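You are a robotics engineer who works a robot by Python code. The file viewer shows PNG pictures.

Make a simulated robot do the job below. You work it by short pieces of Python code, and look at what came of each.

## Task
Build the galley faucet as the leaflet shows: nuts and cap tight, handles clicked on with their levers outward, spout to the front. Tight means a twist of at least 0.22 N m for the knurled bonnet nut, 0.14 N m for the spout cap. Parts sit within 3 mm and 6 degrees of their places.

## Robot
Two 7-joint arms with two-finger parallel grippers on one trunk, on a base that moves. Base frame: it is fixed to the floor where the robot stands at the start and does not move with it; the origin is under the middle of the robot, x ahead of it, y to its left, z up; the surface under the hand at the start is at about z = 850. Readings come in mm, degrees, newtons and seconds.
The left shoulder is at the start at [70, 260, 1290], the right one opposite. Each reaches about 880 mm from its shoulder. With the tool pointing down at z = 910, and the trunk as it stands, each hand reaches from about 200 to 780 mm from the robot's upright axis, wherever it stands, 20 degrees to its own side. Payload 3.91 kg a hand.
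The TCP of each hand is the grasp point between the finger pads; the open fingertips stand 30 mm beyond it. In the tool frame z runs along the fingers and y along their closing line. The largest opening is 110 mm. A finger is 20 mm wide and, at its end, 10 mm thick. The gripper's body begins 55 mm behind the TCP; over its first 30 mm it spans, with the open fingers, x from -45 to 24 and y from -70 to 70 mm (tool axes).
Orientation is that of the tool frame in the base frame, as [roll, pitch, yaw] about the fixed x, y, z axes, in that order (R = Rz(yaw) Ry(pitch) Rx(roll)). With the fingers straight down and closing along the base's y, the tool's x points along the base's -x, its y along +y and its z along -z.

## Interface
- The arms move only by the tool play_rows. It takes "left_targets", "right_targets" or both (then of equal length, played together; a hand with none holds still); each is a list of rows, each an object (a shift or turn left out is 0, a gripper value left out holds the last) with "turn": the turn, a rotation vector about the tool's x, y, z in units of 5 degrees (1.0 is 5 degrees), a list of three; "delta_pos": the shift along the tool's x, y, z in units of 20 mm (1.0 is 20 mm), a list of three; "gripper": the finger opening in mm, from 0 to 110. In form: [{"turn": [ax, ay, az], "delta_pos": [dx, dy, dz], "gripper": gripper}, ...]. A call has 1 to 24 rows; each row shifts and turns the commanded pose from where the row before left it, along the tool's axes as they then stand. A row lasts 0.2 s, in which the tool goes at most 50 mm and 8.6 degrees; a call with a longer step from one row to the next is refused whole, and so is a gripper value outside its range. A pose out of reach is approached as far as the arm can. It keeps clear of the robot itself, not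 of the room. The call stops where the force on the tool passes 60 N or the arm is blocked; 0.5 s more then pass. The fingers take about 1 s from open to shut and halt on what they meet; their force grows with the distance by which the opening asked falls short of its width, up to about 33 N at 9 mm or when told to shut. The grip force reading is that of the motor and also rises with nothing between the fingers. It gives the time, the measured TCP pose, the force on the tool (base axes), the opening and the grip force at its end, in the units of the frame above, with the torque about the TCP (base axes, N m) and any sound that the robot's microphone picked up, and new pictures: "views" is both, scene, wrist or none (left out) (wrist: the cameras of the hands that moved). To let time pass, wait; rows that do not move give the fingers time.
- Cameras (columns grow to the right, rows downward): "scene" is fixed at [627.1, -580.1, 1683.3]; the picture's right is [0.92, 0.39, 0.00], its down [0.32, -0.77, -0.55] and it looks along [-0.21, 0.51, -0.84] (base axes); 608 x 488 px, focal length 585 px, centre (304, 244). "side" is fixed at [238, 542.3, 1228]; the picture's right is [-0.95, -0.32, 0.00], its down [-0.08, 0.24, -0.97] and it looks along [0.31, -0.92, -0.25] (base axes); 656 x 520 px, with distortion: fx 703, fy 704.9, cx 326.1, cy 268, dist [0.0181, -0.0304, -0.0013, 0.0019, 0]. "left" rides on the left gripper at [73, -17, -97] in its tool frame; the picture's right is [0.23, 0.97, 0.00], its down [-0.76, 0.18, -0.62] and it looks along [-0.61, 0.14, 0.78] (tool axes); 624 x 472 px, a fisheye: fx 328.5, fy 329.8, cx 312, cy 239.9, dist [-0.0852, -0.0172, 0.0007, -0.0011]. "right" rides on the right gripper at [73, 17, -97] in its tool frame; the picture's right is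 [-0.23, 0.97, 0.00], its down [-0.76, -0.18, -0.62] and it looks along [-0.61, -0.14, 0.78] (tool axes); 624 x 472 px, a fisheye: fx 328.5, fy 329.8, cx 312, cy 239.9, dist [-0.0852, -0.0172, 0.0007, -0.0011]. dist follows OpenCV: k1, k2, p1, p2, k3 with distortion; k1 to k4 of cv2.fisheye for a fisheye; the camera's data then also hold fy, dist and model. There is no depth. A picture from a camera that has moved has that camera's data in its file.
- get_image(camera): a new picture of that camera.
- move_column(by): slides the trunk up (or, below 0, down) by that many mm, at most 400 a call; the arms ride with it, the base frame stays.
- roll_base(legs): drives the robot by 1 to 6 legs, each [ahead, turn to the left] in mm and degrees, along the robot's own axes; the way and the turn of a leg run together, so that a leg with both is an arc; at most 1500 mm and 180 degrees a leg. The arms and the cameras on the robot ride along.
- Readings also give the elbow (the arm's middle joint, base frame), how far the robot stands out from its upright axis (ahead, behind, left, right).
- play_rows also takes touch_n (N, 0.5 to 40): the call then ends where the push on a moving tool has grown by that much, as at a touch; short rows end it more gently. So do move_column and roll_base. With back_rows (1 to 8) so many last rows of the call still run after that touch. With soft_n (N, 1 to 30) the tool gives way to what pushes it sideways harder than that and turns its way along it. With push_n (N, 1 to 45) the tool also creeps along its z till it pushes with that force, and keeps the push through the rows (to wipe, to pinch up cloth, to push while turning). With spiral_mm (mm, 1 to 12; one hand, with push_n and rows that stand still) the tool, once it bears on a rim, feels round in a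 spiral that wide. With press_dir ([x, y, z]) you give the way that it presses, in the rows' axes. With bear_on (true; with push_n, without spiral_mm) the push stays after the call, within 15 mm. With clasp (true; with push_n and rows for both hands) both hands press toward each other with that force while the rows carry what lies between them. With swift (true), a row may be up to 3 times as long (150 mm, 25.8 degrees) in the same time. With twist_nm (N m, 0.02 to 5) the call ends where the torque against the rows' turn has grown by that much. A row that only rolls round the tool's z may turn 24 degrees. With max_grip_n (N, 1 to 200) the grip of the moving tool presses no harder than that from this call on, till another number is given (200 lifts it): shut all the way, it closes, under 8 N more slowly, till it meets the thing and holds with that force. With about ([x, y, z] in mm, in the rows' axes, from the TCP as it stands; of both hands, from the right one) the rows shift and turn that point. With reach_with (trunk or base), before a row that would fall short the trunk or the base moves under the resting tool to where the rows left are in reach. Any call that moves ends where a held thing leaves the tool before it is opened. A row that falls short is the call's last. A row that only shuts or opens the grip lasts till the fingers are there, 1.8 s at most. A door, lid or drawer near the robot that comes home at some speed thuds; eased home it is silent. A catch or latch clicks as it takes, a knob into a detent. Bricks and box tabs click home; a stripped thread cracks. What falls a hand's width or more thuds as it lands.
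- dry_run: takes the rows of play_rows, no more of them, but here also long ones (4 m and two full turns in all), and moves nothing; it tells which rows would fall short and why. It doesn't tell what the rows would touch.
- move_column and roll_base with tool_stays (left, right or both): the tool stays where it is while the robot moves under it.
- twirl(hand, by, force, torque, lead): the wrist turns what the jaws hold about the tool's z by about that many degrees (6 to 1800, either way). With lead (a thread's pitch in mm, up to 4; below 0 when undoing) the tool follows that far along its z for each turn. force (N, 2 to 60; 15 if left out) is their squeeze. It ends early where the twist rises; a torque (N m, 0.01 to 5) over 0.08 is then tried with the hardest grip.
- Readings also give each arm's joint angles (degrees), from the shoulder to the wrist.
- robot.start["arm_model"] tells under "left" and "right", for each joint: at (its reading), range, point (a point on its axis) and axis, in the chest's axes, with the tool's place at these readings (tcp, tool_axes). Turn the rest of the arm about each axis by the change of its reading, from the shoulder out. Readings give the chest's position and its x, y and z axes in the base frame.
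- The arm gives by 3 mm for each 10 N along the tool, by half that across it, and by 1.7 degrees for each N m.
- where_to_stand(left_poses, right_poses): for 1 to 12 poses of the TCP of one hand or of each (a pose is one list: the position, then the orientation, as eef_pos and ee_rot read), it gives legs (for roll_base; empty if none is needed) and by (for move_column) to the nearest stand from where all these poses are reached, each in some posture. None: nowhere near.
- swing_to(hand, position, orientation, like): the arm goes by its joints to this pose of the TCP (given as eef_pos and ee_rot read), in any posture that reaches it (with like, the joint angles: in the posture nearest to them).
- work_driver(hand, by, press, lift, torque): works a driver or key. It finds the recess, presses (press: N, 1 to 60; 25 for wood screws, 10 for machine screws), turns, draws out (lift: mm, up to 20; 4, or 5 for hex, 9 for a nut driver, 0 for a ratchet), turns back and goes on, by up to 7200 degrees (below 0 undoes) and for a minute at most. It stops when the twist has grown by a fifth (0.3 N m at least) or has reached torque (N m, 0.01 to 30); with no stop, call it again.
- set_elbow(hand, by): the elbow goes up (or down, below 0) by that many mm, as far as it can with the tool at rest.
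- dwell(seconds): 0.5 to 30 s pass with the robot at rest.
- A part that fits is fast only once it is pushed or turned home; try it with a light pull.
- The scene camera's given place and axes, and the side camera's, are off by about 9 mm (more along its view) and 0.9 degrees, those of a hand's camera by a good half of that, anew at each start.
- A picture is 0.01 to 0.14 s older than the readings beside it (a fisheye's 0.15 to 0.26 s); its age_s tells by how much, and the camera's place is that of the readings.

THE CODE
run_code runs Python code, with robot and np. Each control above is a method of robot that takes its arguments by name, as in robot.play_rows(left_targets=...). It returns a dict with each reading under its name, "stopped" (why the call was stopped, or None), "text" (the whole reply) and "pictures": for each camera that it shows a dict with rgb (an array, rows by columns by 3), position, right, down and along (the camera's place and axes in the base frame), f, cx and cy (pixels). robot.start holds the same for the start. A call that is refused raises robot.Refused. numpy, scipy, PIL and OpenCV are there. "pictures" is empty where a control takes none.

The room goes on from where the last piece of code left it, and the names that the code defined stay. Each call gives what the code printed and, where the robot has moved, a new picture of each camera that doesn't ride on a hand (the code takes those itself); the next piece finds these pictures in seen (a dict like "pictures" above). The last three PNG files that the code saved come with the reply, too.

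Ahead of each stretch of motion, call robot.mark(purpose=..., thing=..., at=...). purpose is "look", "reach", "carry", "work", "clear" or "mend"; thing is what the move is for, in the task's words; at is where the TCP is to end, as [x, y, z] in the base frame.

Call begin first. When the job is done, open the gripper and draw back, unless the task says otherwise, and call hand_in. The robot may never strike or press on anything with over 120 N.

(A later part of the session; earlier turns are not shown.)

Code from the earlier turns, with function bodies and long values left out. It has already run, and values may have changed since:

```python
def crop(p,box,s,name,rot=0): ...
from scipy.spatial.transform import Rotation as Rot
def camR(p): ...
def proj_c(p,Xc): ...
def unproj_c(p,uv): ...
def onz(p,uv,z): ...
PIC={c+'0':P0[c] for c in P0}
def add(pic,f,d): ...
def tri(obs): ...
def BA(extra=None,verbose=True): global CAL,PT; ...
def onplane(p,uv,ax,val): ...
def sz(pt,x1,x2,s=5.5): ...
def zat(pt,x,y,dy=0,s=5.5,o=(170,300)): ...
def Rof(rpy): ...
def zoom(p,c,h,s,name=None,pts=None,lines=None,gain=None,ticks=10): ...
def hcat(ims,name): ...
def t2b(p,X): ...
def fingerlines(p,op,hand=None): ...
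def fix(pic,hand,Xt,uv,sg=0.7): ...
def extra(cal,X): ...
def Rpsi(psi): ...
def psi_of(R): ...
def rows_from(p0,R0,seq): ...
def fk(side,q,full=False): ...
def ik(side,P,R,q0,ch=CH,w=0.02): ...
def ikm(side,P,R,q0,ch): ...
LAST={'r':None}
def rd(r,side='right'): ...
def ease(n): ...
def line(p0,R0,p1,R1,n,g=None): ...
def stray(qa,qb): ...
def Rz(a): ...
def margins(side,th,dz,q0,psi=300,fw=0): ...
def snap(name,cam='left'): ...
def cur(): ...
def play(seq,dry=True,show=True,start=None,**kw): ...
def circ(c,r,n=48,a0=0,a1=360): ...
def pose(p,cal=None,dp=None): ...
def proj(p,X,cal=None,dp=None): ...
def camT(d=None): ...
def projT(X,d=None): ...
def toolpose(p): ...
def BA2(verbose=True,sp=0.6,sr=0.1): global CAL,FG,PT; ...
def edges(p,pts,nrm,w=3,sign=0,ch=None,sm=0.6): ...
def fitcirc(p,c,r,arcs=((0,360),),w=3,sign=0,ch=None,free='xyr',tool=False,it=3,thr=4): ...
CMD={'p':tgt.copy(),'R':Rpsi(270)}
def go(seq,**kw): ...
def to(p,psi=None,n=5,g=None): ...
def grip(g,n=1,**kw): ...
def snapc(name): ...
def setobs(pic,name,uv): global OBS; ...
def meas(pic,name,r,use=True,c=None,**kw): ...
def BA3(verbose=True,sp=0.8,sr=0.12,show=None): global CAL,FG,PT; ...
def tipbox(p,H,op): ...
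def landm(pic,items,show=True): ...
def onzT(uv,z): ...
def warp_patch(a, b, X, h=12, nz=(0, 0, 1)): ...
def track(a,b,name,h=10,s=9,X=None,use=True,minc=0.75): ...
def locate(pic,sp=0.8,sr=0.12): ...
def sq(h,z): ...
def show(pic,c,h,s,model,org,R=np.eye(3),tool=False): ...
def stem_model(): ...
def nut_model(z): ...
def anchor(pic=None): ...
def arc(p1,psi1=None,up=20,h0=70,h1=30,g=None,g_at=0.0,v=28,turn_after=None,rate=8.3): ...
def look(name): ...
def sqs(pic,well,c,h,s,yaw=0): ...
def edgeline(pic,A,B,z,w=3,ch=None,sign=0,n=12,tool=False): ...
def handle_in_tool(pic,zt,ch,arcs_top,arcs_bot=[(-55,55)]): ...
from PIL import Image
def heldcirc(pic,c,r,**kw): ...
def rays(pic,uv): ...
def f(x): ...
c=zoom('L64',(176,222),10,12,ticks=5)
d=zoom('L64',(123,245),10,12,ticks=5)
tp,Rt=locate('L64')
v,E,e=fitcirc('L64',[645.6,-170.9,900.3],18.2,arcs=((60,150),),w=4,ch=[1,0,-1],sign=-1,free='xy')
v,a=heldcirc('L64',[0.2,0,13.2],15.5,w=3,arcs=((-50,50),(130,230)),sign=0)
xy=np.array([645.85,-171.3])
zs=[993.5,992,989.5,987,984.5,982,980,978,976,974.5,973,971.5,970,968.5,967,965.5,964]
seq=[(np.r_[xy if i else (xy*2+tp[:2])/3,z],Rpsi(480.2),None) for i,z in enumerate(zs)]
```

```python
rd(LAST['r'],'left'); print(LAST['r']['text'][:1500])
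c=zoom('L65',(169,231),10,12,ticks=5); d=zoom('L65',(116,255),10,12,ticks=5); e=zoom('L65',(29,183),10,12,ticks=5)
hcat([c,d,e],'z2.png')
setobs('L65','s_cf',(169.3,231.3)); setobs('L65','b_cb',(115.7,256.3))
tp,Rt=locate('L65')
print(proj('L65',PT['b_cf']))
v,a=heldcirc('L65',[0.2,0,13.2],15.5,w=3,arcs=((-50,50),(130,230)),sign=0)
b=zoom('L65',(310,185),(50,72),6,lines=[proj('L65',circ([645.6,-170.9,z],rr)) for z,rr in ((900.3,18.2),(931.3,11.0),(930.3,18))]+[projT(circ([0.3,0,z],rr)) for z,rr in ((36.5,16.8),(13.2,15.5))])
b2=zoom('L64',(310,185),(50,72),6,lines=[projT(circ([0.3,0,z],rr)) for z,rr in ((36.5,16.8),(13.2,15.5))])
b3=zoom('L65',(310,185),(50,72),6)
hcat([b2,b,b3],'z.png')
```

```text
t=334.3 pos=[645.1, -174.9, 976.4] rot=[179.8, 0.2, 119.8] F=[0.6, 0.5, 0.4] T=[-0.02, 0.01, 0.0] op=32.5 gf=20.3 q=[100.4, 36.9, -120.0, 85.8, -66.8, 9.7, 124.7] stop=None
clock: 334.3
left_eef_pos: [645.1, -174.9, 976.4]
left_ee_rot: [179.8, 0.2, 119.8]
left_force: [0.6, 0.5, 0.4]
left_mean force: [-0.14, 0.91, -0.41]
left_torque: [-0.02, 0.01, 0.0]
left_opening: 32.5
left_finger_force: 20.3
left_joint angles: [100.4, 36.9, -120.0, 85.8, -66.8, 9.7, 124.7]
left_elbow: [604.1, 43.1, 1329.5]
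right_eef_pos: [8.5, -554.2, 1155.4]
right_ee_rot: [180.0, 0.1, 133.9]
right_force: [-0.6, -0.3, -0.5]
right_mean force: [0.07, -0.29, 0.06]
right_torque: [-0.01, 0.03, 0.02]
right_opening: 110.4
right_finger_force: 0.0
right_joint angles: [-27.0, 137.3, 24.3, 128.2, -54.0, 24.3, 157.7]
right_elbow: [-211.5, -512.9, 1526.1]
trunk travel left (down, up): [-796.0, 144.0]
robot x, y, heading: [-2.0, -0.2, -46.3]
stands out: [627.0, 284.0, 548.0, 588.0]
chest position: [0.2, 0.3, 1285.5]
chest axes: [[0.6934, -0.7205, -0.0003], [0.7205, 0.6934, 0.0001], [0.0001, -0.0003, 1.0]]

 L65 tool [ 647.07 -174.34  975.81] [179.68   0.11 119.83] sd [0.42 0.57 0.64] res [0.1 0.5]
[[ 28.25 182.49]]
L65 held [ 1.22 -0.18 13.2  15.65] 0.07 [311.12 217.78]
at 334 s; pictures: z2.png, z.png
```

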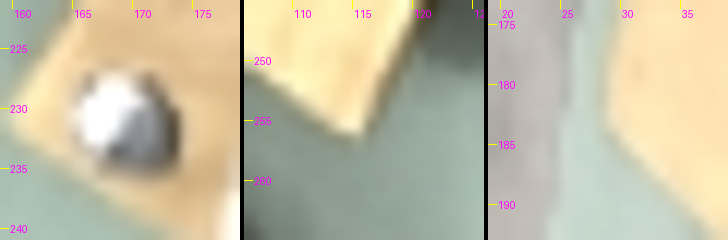

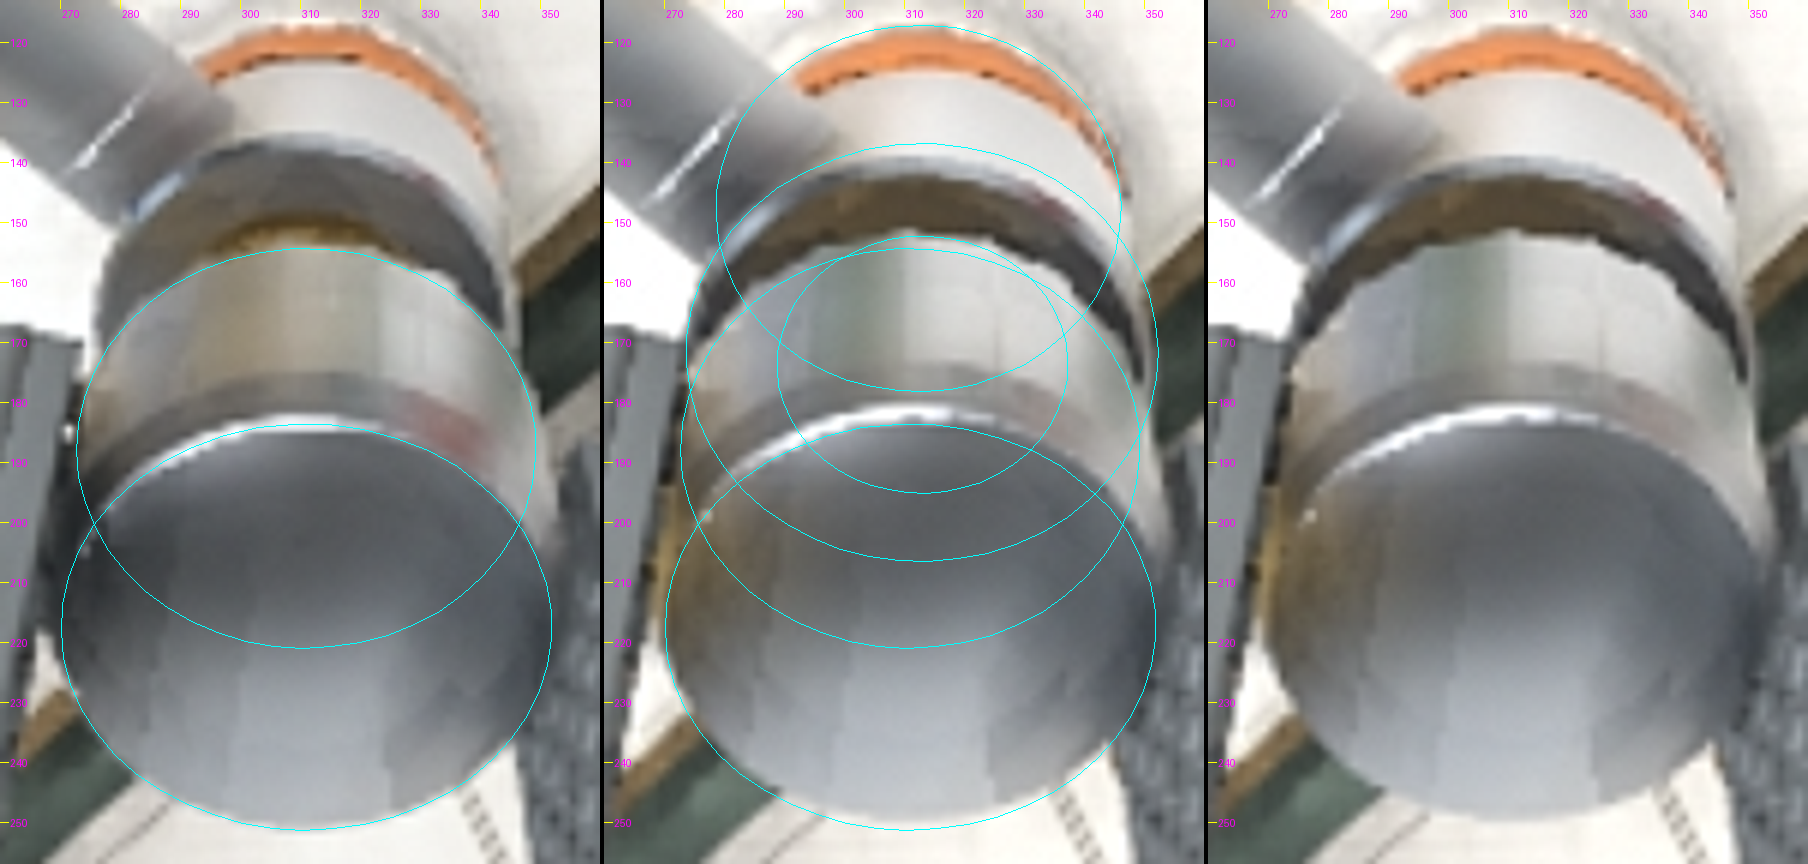

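```python
cur_p=(tp*2+np.array([646.0,-175.0,976.6]))/3
CMD['p']=cur_p.copy(); CMD['R']=(Rot.from_matrix([Rt,PIC['L65']['Rt']]).mean()).as_matrix()
robot.mark(purpose='mend',thing='spout cap',at=[646.3,-171.9,976])
r=go(to([646.3,-172.0,976.0],480.0,n=3))
look('L66')
snap('S66','side')
print(proj('L66',PT['s_cf']),proj('L66',PT['b_cb']),proj('L66',PT['b_cf']))
c=zoom('L66',(169,233),10,12,ticks=5); d=zoom('L66',(116,258),10,12,ticks=5); e=zoom('L66',(29,185),10,12,ticks=5)
hcat([c,d,e],'z2.png')
hcat([zoom('L66',(310,185),(50,72),6),zoom('S66',(200,320),(50,50),7)],'z.png')
```

```text
t=335.1 pos=[644.8, -172.4, 975.6] rot=[-179.8, 0.0, 120.2] F=[3.0, -1.6, -0.7] T=[-0.06, 0.02, -0.01] op=32.7 gf=19.6 q=[100.3, 37.2, -119.9, 85.8, -66.9, 10.0, 124.9] stop=None
   >> left joints allow a turn about the tool's z of: [300.0, -50.0]
L66 cam in tool [ 70.66 -14.99 -97.25] False
   cam-derived tool [ 648.07 -173.06  975.4 ] reading [ 644.8 -172.4  975.5] cmd [ 646.3 -172.   976. ]
[[168.08 230.59]] [[115.13 254.61]] [[ 28.51 180.12]]
at 336 s; pictures: scene, side, z2.png, z.png
```

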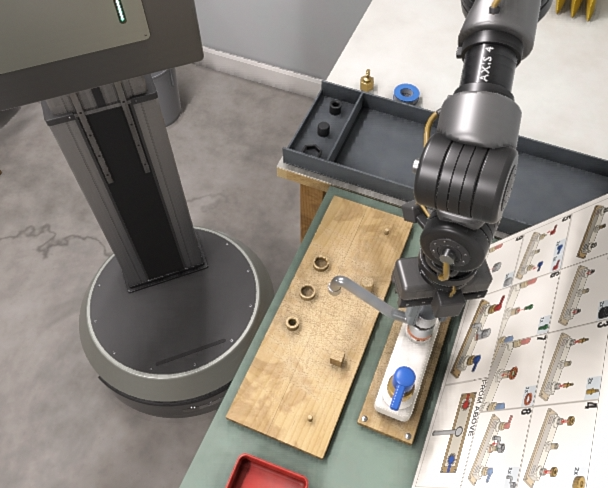

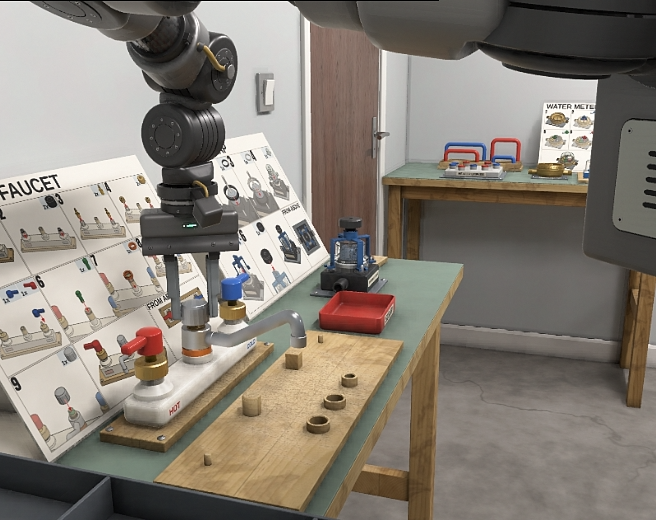

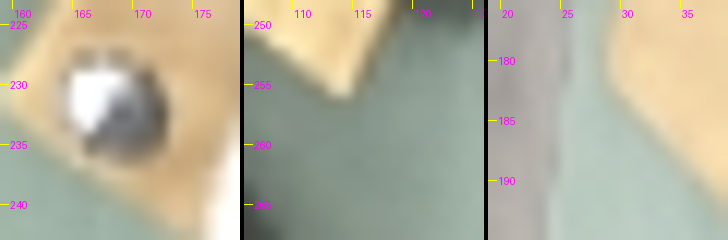

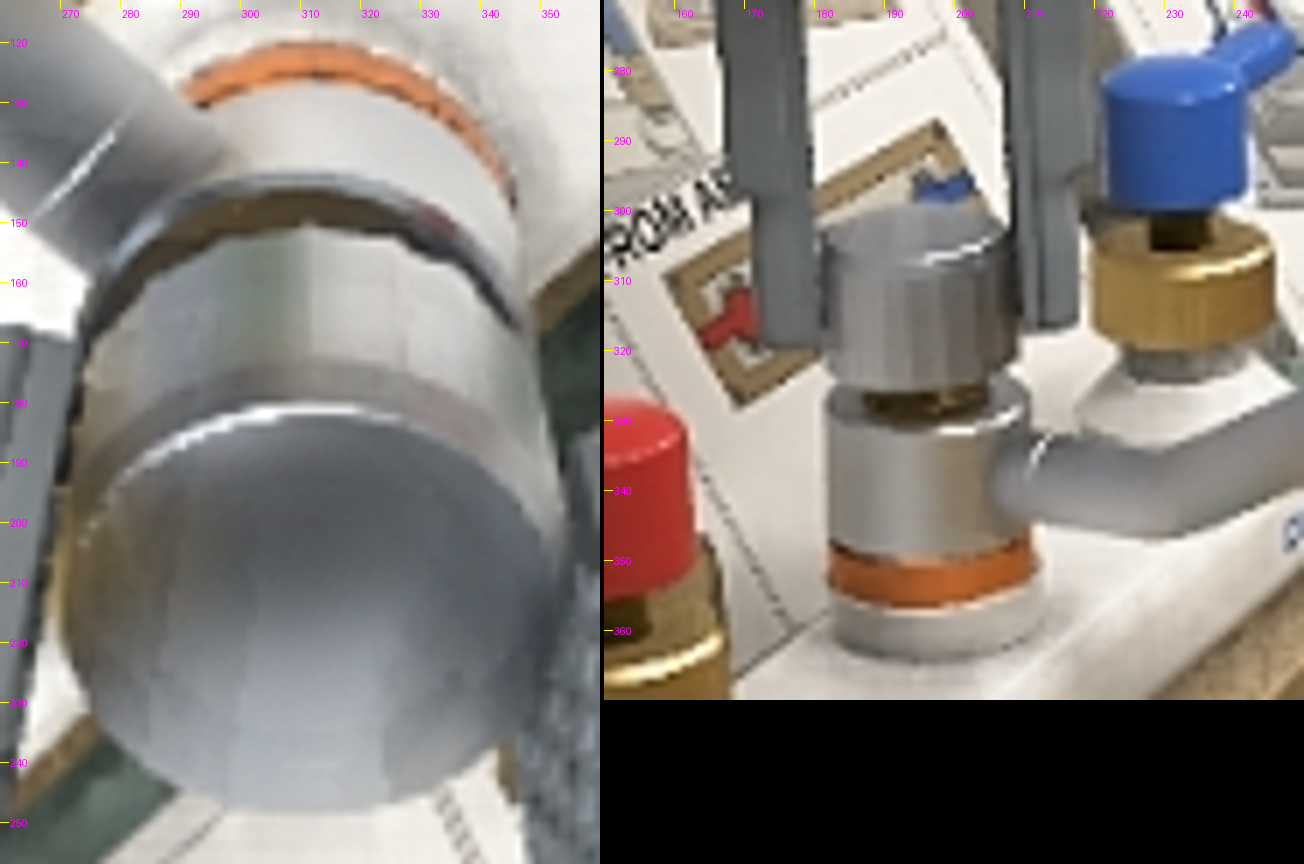

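```python
rd(LAST['r'],'left'); print(LAST['r']['left_mean force'])
setobs('L66','s_cf',(168.5,231.8)); setobs('L66','b_cb',(114.3,256.7)); setobs('L66','b_cf',(28.6,181.3))
tp,Rt=locate('L66')
v,a=heldcirc('L66',[1.2,0,13.2],15.5,w=3,arcs=((-50,50),(130,230)),sign=0)
print('cap top',tp+Rt@v[:3])
for k in ['L63','L64','L65','L66']:
    u,E,e=fitcirc(k,[1,0,36.5],16.8,arcs=((-45,45),),w=4,tool=True,free='xy'); print(k,'cap foot',u,e)
print(tp+Rt@u[:3])
hcat([a,zoom('L66',(310,185),(50,72),6,pts=E,lines=[proj('L66',circ([645.6,-170.9,z],rr)) for z,rr in ((900.3,18.2),(930.3,18))])],'z.png')
```

```text
t=335.6 pos=[644.8, -172.4, 975.5] rot=[-179.8, 0.0, 120.2] F=[2.3, -2.2, 0.3] T=[-0.1, -0.08, -0.02] op=32.7 gf=20.1 q=[100.3, 37.2, -119.9, 85.7, -66.9, 10.0, 124.9] stop=None
[1.74, -2.25, 0.12]

 L66 tool [ 647.33 -172.61  974.97] [-179.87   -0.    120.26] sd [0.44 0.47 0.47] res [0.4 1.2 0.1]
L66 held [ 1.48 -0.21 13.2  15.55] 0.16 [311.2 217.2]
cap top [ 646.38 -171.44  961.77]
L63 cap foot [ 0.89 -0.01 36.5  16.8 ] 0.22778974341853697
L64 cap foot [ 0.67 -0.11 36.5  16.8 ] 0.0751229088621237
L65 cap foot [ 1.42  0.08 36.5  16.8 ] 0.12369252198460856
L66 cap foot [ 1.78 -0.16 36.5  16.8 ] 0.09084711574747217
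[ 646.22 -171.19  938.47]
at 336 s; pictures: z.png
```

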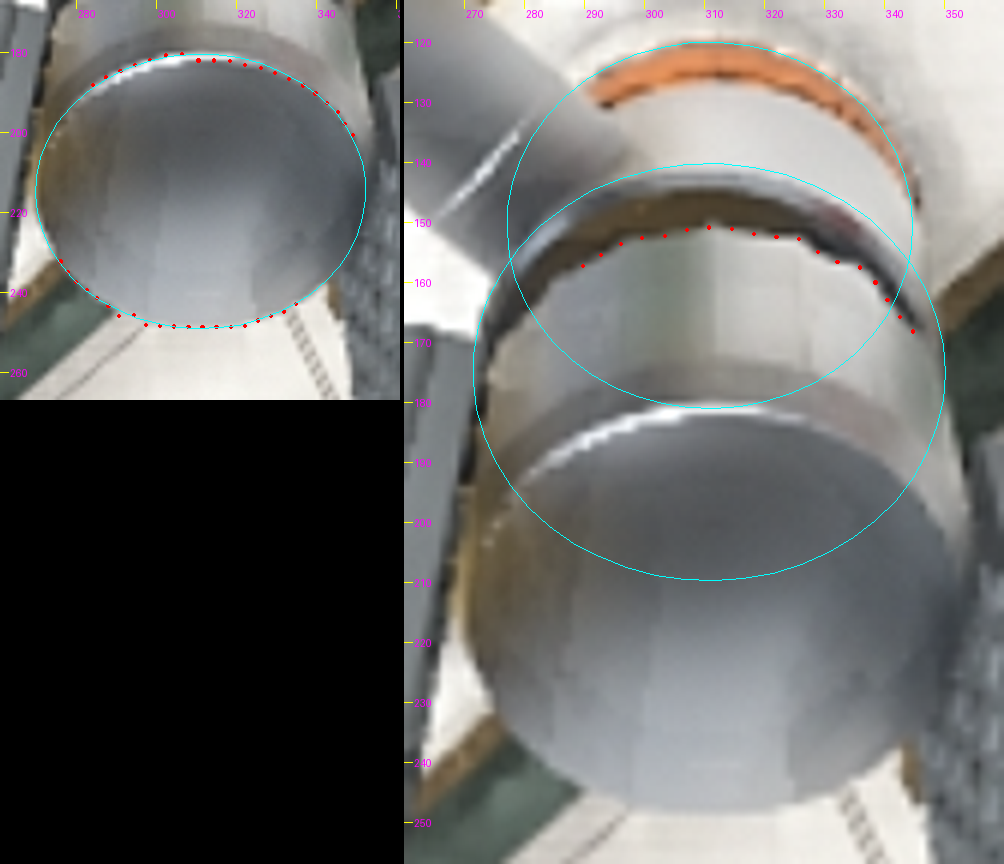

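```python
robot.mark(purpose='work',thing='spout cap',at=[645.7,-170.9,972])
try:
    r=robot.play_rows(left_targets=[{'turn':[0,0,s/5]} for s in [3,6,10]+[16]*16+[9]],push_n=5,twist_nm=0.15,about=[1.4,-0.1,0])
except robot.Refused as ex:
    print('refused',ex); r=None
if r is not None:
    rd(r,'left'); look('L67'); rd(LAST['r'],'left'); print(LAST['r']['left_mean force'])
    Image.fromarray(PIC['L67']['rgb']).resize((1248,944)).save('L67.png')
    snap('S67','side'); hcat([zoom('S66',(240,325),(80,50),5),zoom('S67',(240,325),(80,50),5)],'z.png')
```

```text
t=340.0 pos=[646.9, -169.4, 973.3] rot=[-179.9, 0.3, -163.5] F=[3.4, -0.6, 5.7] T=[-0.11, -0.06, 0.05] op=32.7 gf=20.1 q=[111.7, 28.8, -147.7, 89.8, -43.2, 18.9, -148.3] stop=None
   >> left joints allow a turn about the tool's z of: [20.0, -330.0]
L67 cam in tool [ 72.17 -19.2  -97.41] False
   cam-derived tool [ 648.17 -171.62  973.19] reading [ 646.9 -169.5  973.3] cmd [ 646.3 -172.   976. ]
t=340.5 pos=[646.9, -169.5, 973.3] rot=[180.0, 0.4, -163.5] F=[3.0, -1.0, 5.3] T=[-0.08, -0.03, 0.04] op=32.7 gf=20.1 q=[111.7, 28.7, -147.7, 89.8, -43.3, 18.8, -148.3] stop=None
[3.34, -0.17, 5.84]
at 341 s; pictures: scene, side, L67.png, z.png
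```

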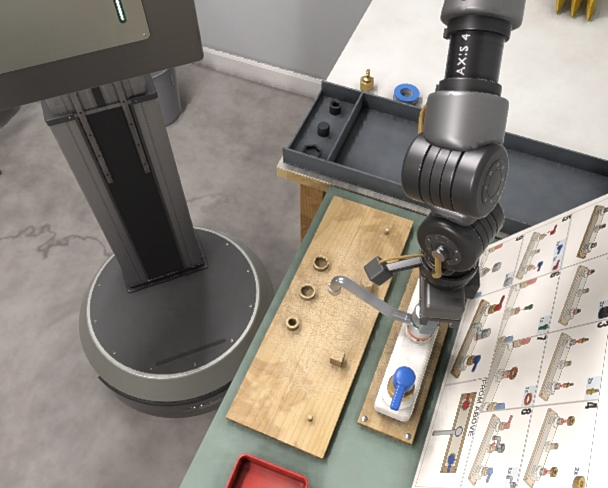

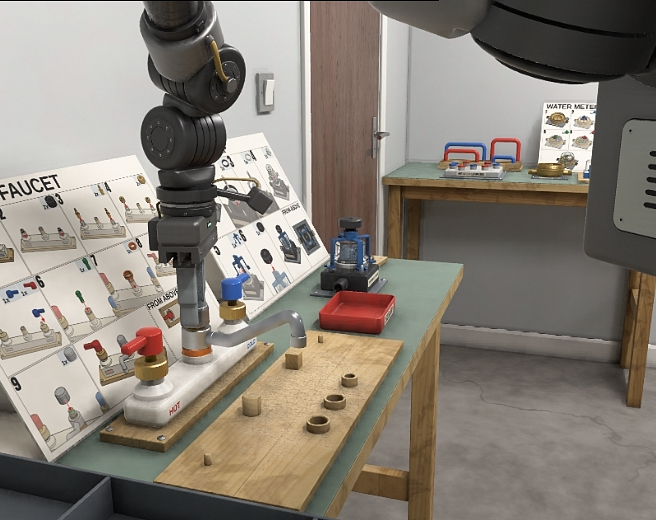

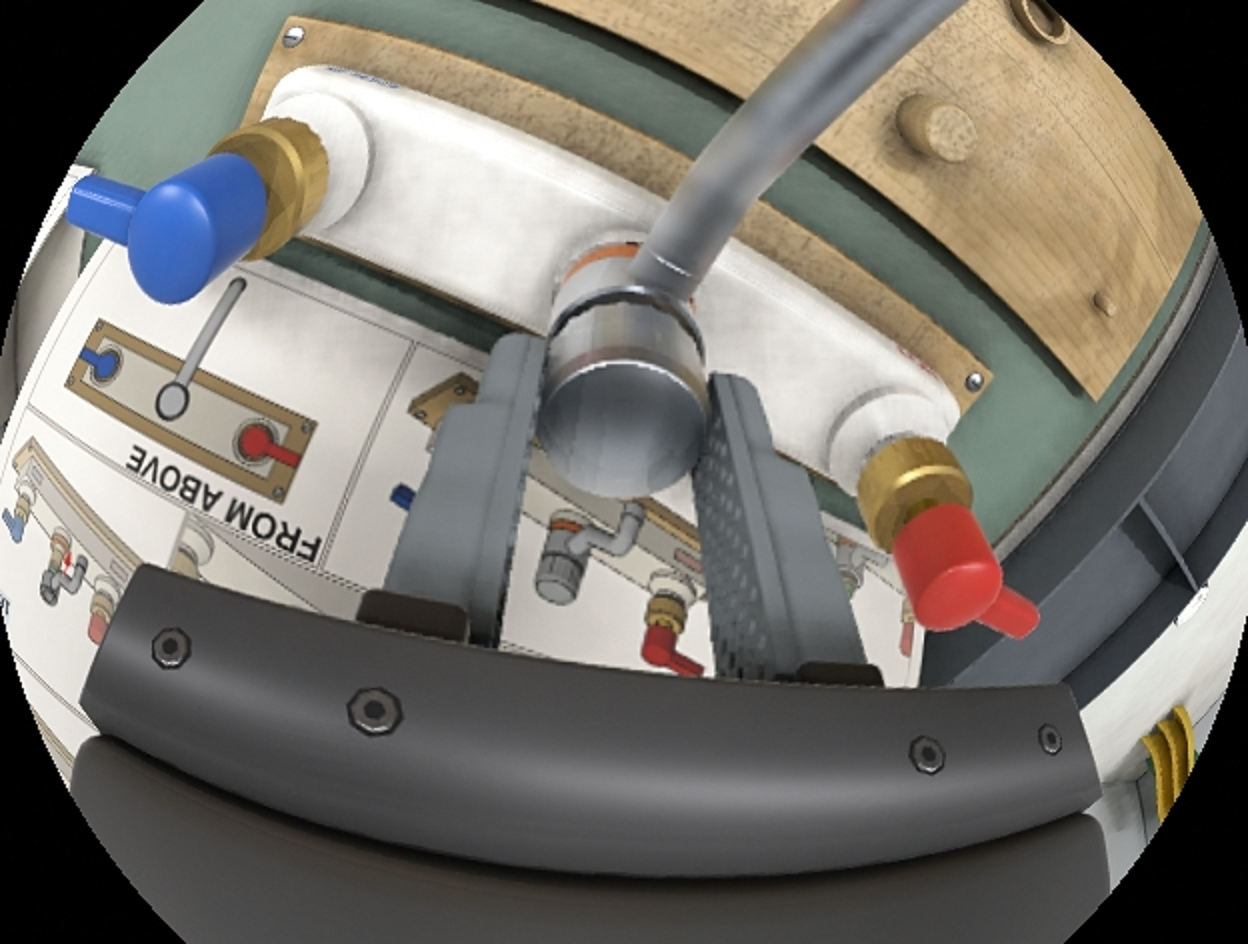

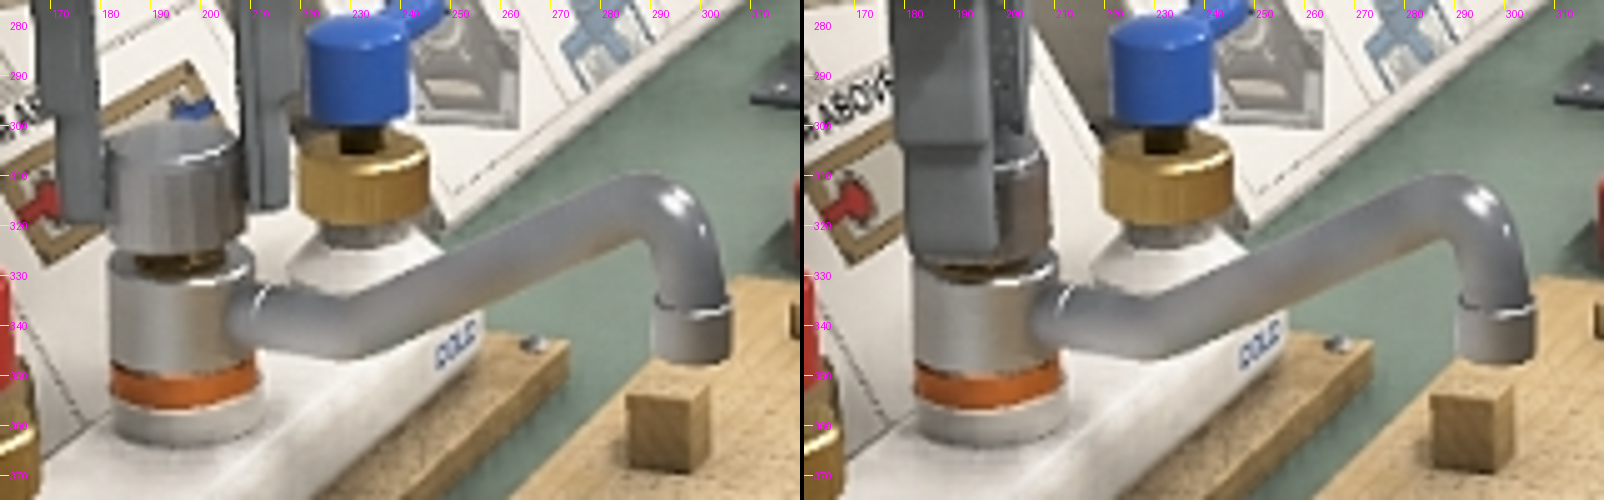

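```python
rows=[{'gripper':42.0},{'turn':[0,0,-6/5],'delta_pos':[0.9/20,0,-1.0/20]}]+[{'turn':[0,0,-s/5]} for s in [14]+[22]*11+[12]]
r=robot.play_rows(left_targets=rows); rd(r,'left')
look('L68')
v,a=heldcirc('L68',[0,0,13.2],15.5,w=4,arcs=((-50,50),(130,230)),sign=0)
snap('S68','side'); hcat([a,zoom('S68',(200,320),(50,50),7)],'z.png')
```

```text
t=344.2 pos=[644.7, -168.6, 970.6] rot=[-179.8, -0.2, 110.4] F=[0.4, 0.0, 1.0] T=[0.01, 0.01, -0.01] op=41.5 gf=0.1 q=[94.5, 38.8, -110.4, 84.0, -72.9, 5.5, 111.8] stop=None
   >> left joints allow a turn about the tool's z of: [290.0, -60.0]
L68 cam in tool [ 70.11 -15.12 -97.58] False
   cam-derived tool [ 647.5  -170.39  970.75] reading [ 644.5 -168.6  970.6] cmd [ 646.3 -172.   976. ]
L68 held [-0.27 -0.62 13.2  16.2 ] 0.11 [309.13 220.76]
at 345 s; pictures: scene, side, z.png
```

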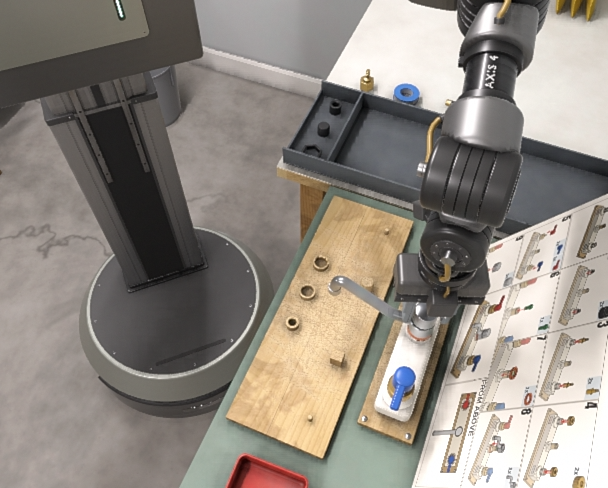

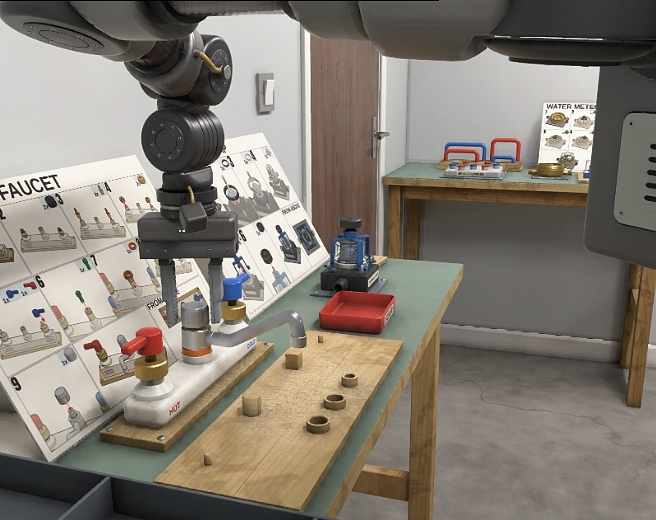

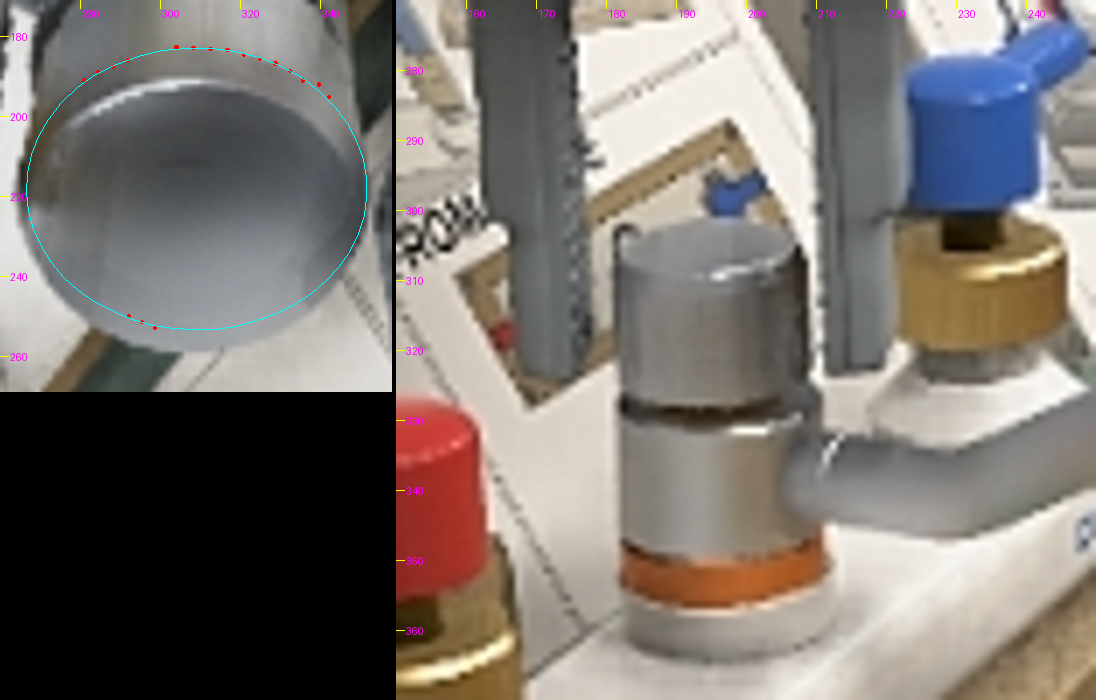

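```python
v,a=heldcirc('L68',[-1.7,-1,10.8],15.5,w=3,arcs=((-50,50),(130,230)),sign=0)
u,E,e=fitcirc('L68',[-1.5,-1,34.1],16.8,arcs=((-45,45),),w=4,tool=True,free='xy'); print(u,e)
for k in ['s_cf','b_cb','b_cf']: print(k,proj('L68',PT[k]))
hcat([a,zoom('L68',(310,185),(60,80),5,pts=E)],'z.png')
Image.fromarray(PIC['L68']['rgb']).resize((1248,944)).save('L68.png')
```

```text
L68 held [-1.96 -0.66 10.8  15.56] 0.11 [308.04 228.03]
[-1.51 -0.88 34.1  16.8 ] 0.15229467534288155
s_cf [[188.23 256.09]]
b_cb [[141.14 285.68]]
b_cf [[ 42.48 225.68]]
at 345 s; pictures: z.png, L68.png
```

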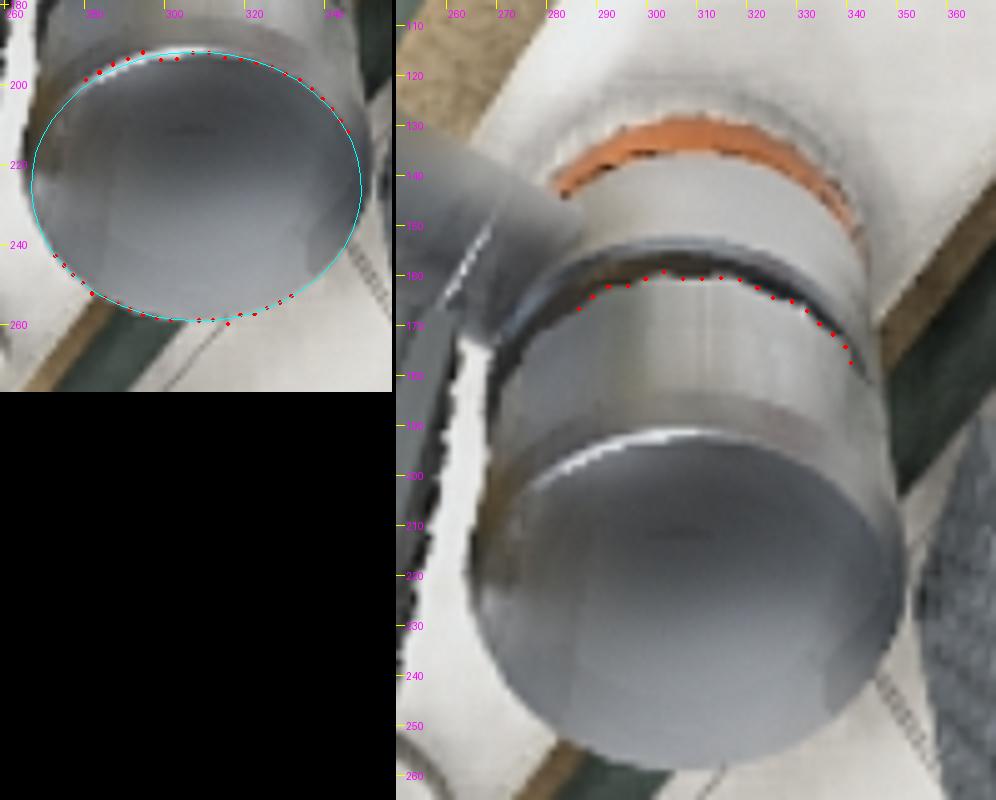

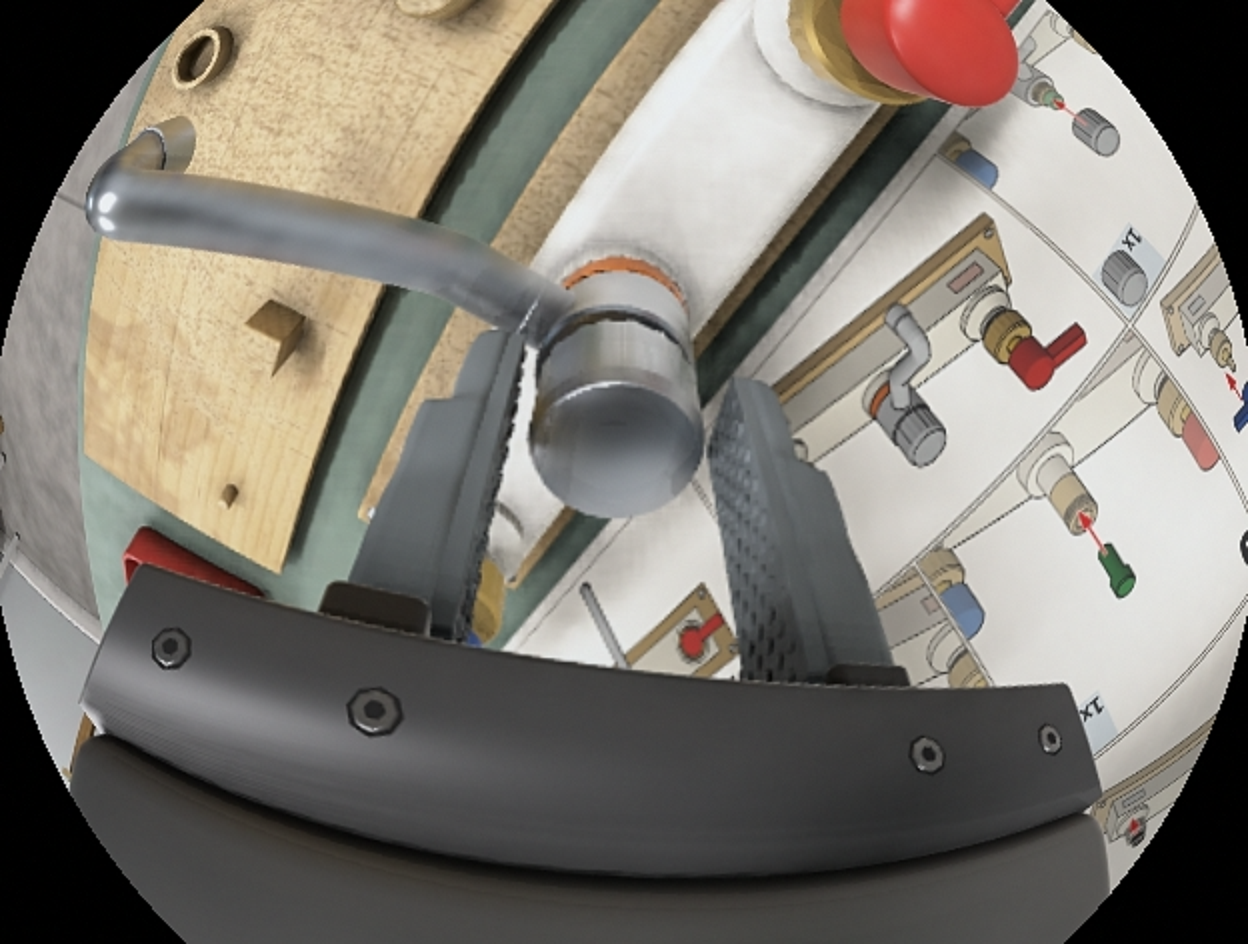

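```python
r=robot.play_rows(left_targets=[{'delta_pos':[-1.4/20,-0.5/20,0]}])
r=robot.twirl(hand='left',by=540,force=15,torque=0.21,lead=1.5); rd(r,'left')
look('L69')
Image.fromarray(PIC['L69']['rgb']).resize((1248,944)).save('L69.png')
snap('S69','side'); hcat([zoom('S68',(240,325),(80,50),5),zoom('S69',(240,325),(80,50),5)],'z.png')
```

```text
t=375.6 pos=[644.7, -171.2, 970.1] rot=[-179.9, 0.4, -70.4] F=[0.3, -0.4, -0.1] T=[0.01, -0.01, 0.0] op=50.6 gf=0.1 q=[93.3, 38.7, -108.1, 83.4, -74.7, 4.4, -69.4] stop=None
   >> fingers rolled: 540.0
   >> strokes: 4
L69 cam in tool [ 73.46 -17.29 -97.09] False
   cam-derived tool [ 645.34 -171.75  969.51] reading [ 644.8 -171.1  970. ] cmd [ 646.3 -172.   976. ]
at 376 s; pictures: scene, side, L69.png, z.png
```

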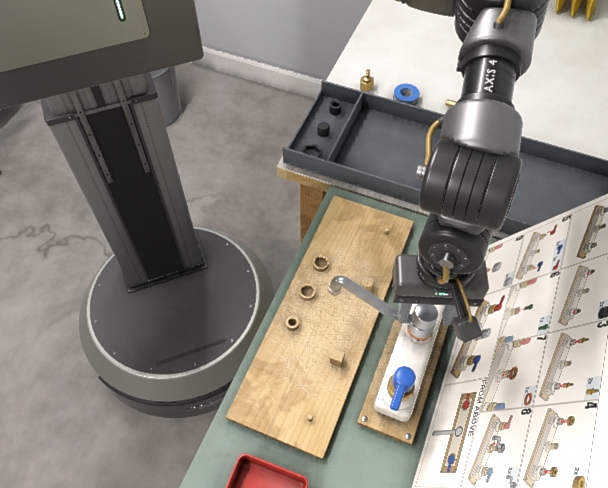

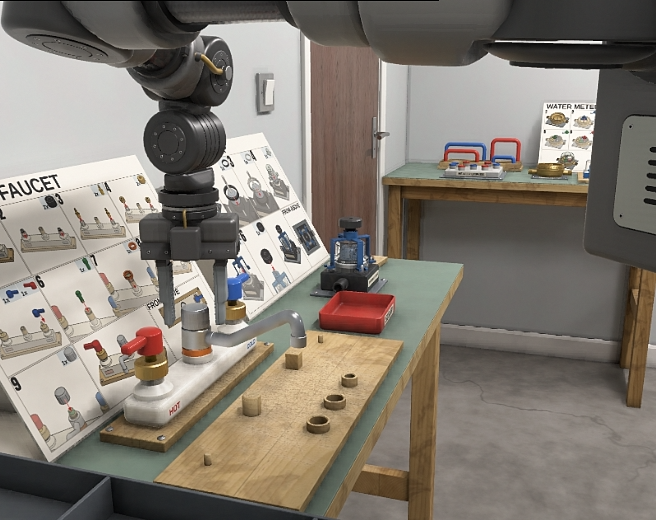

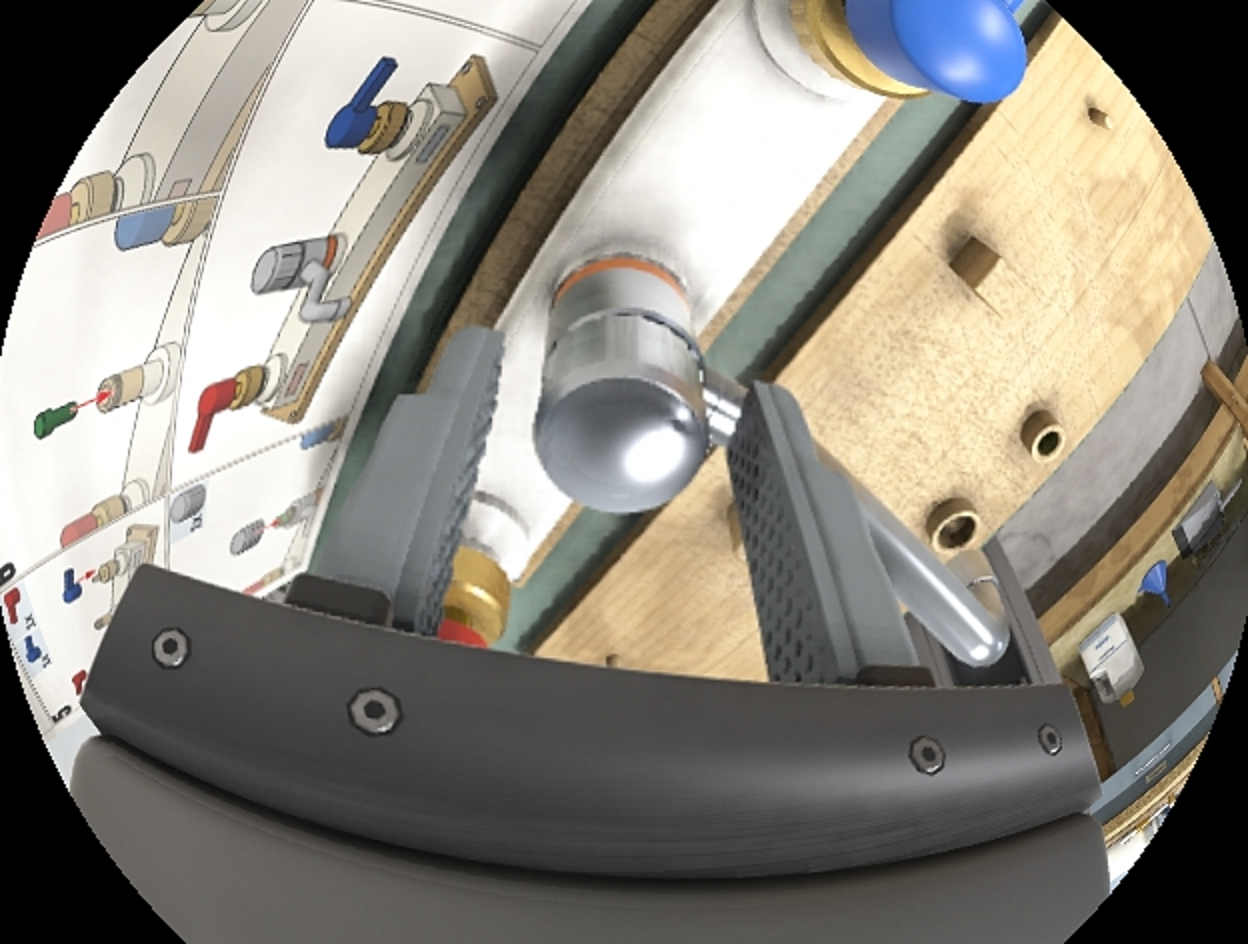

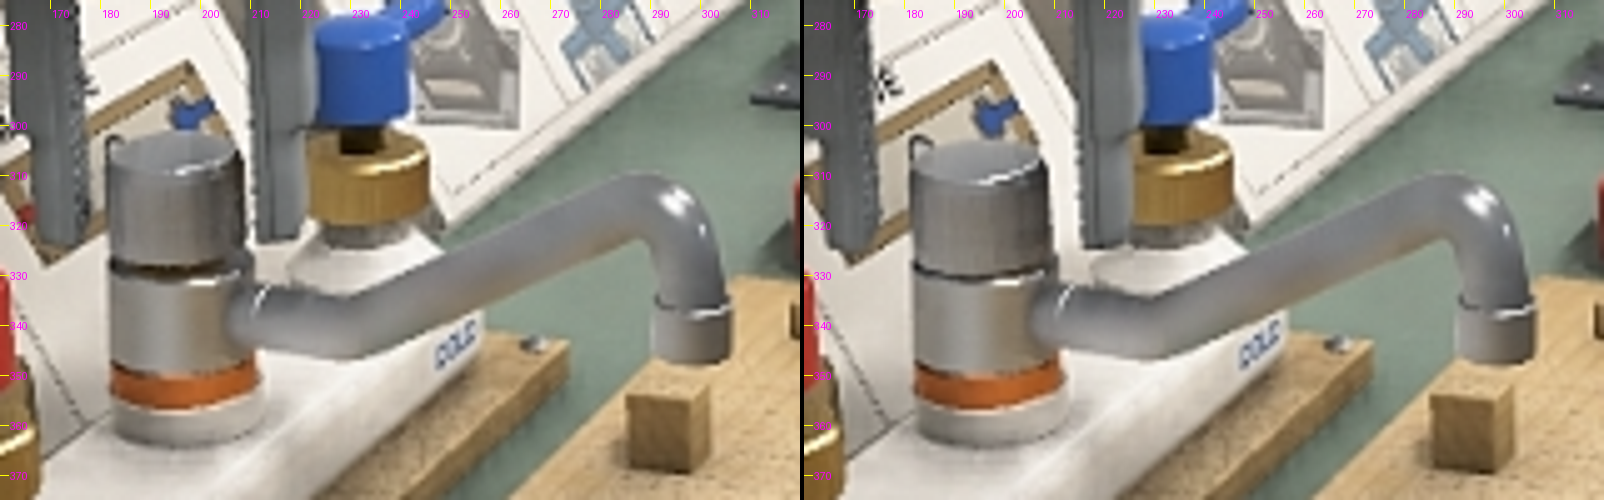

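```python
r=robot.twirl(hand='left',by=380,force=15,torque=0.21,lead=1.5); rd(r,'left')
look('L70')
Image.fromarray(PIC['L70']['rgb']).resize((1248,944)).save('L70.png')
snap('S70','side'); hcat([zoom('S69',(240,325),(80,50),5),zoom('S70',(240,325),(80,50),5)],'z.png')
```

```text
t=402.1 pos=[645.1, -171.8, 968.9] rot=[180.0, 0.7, -97.7] F=[0.0, -0.1, 0.0] T=[-0.01, 0.0, 0.01] op=50.6 gf=0.1 q=[90.1, 38.8, -101.9, 81.9, -78.9, 1.6, -98.2] stop=the twist at the wrist rose to the torque asked for
   >> fingers rolled: 220.0
   >> strokes: 4
   >> stopped: the twist at the wrist rose to the torque asked for
L70 cam in tool [ 73.91 -17.11 -96.41] False
   cam-derived tool [ 644.62 -172.93  967.83] reading [ 645.1 -171.8  968.9] cmd [ 646.3 -172.   976. ]
at 403 s; pictures: scene, side, L70.png, z.png
```

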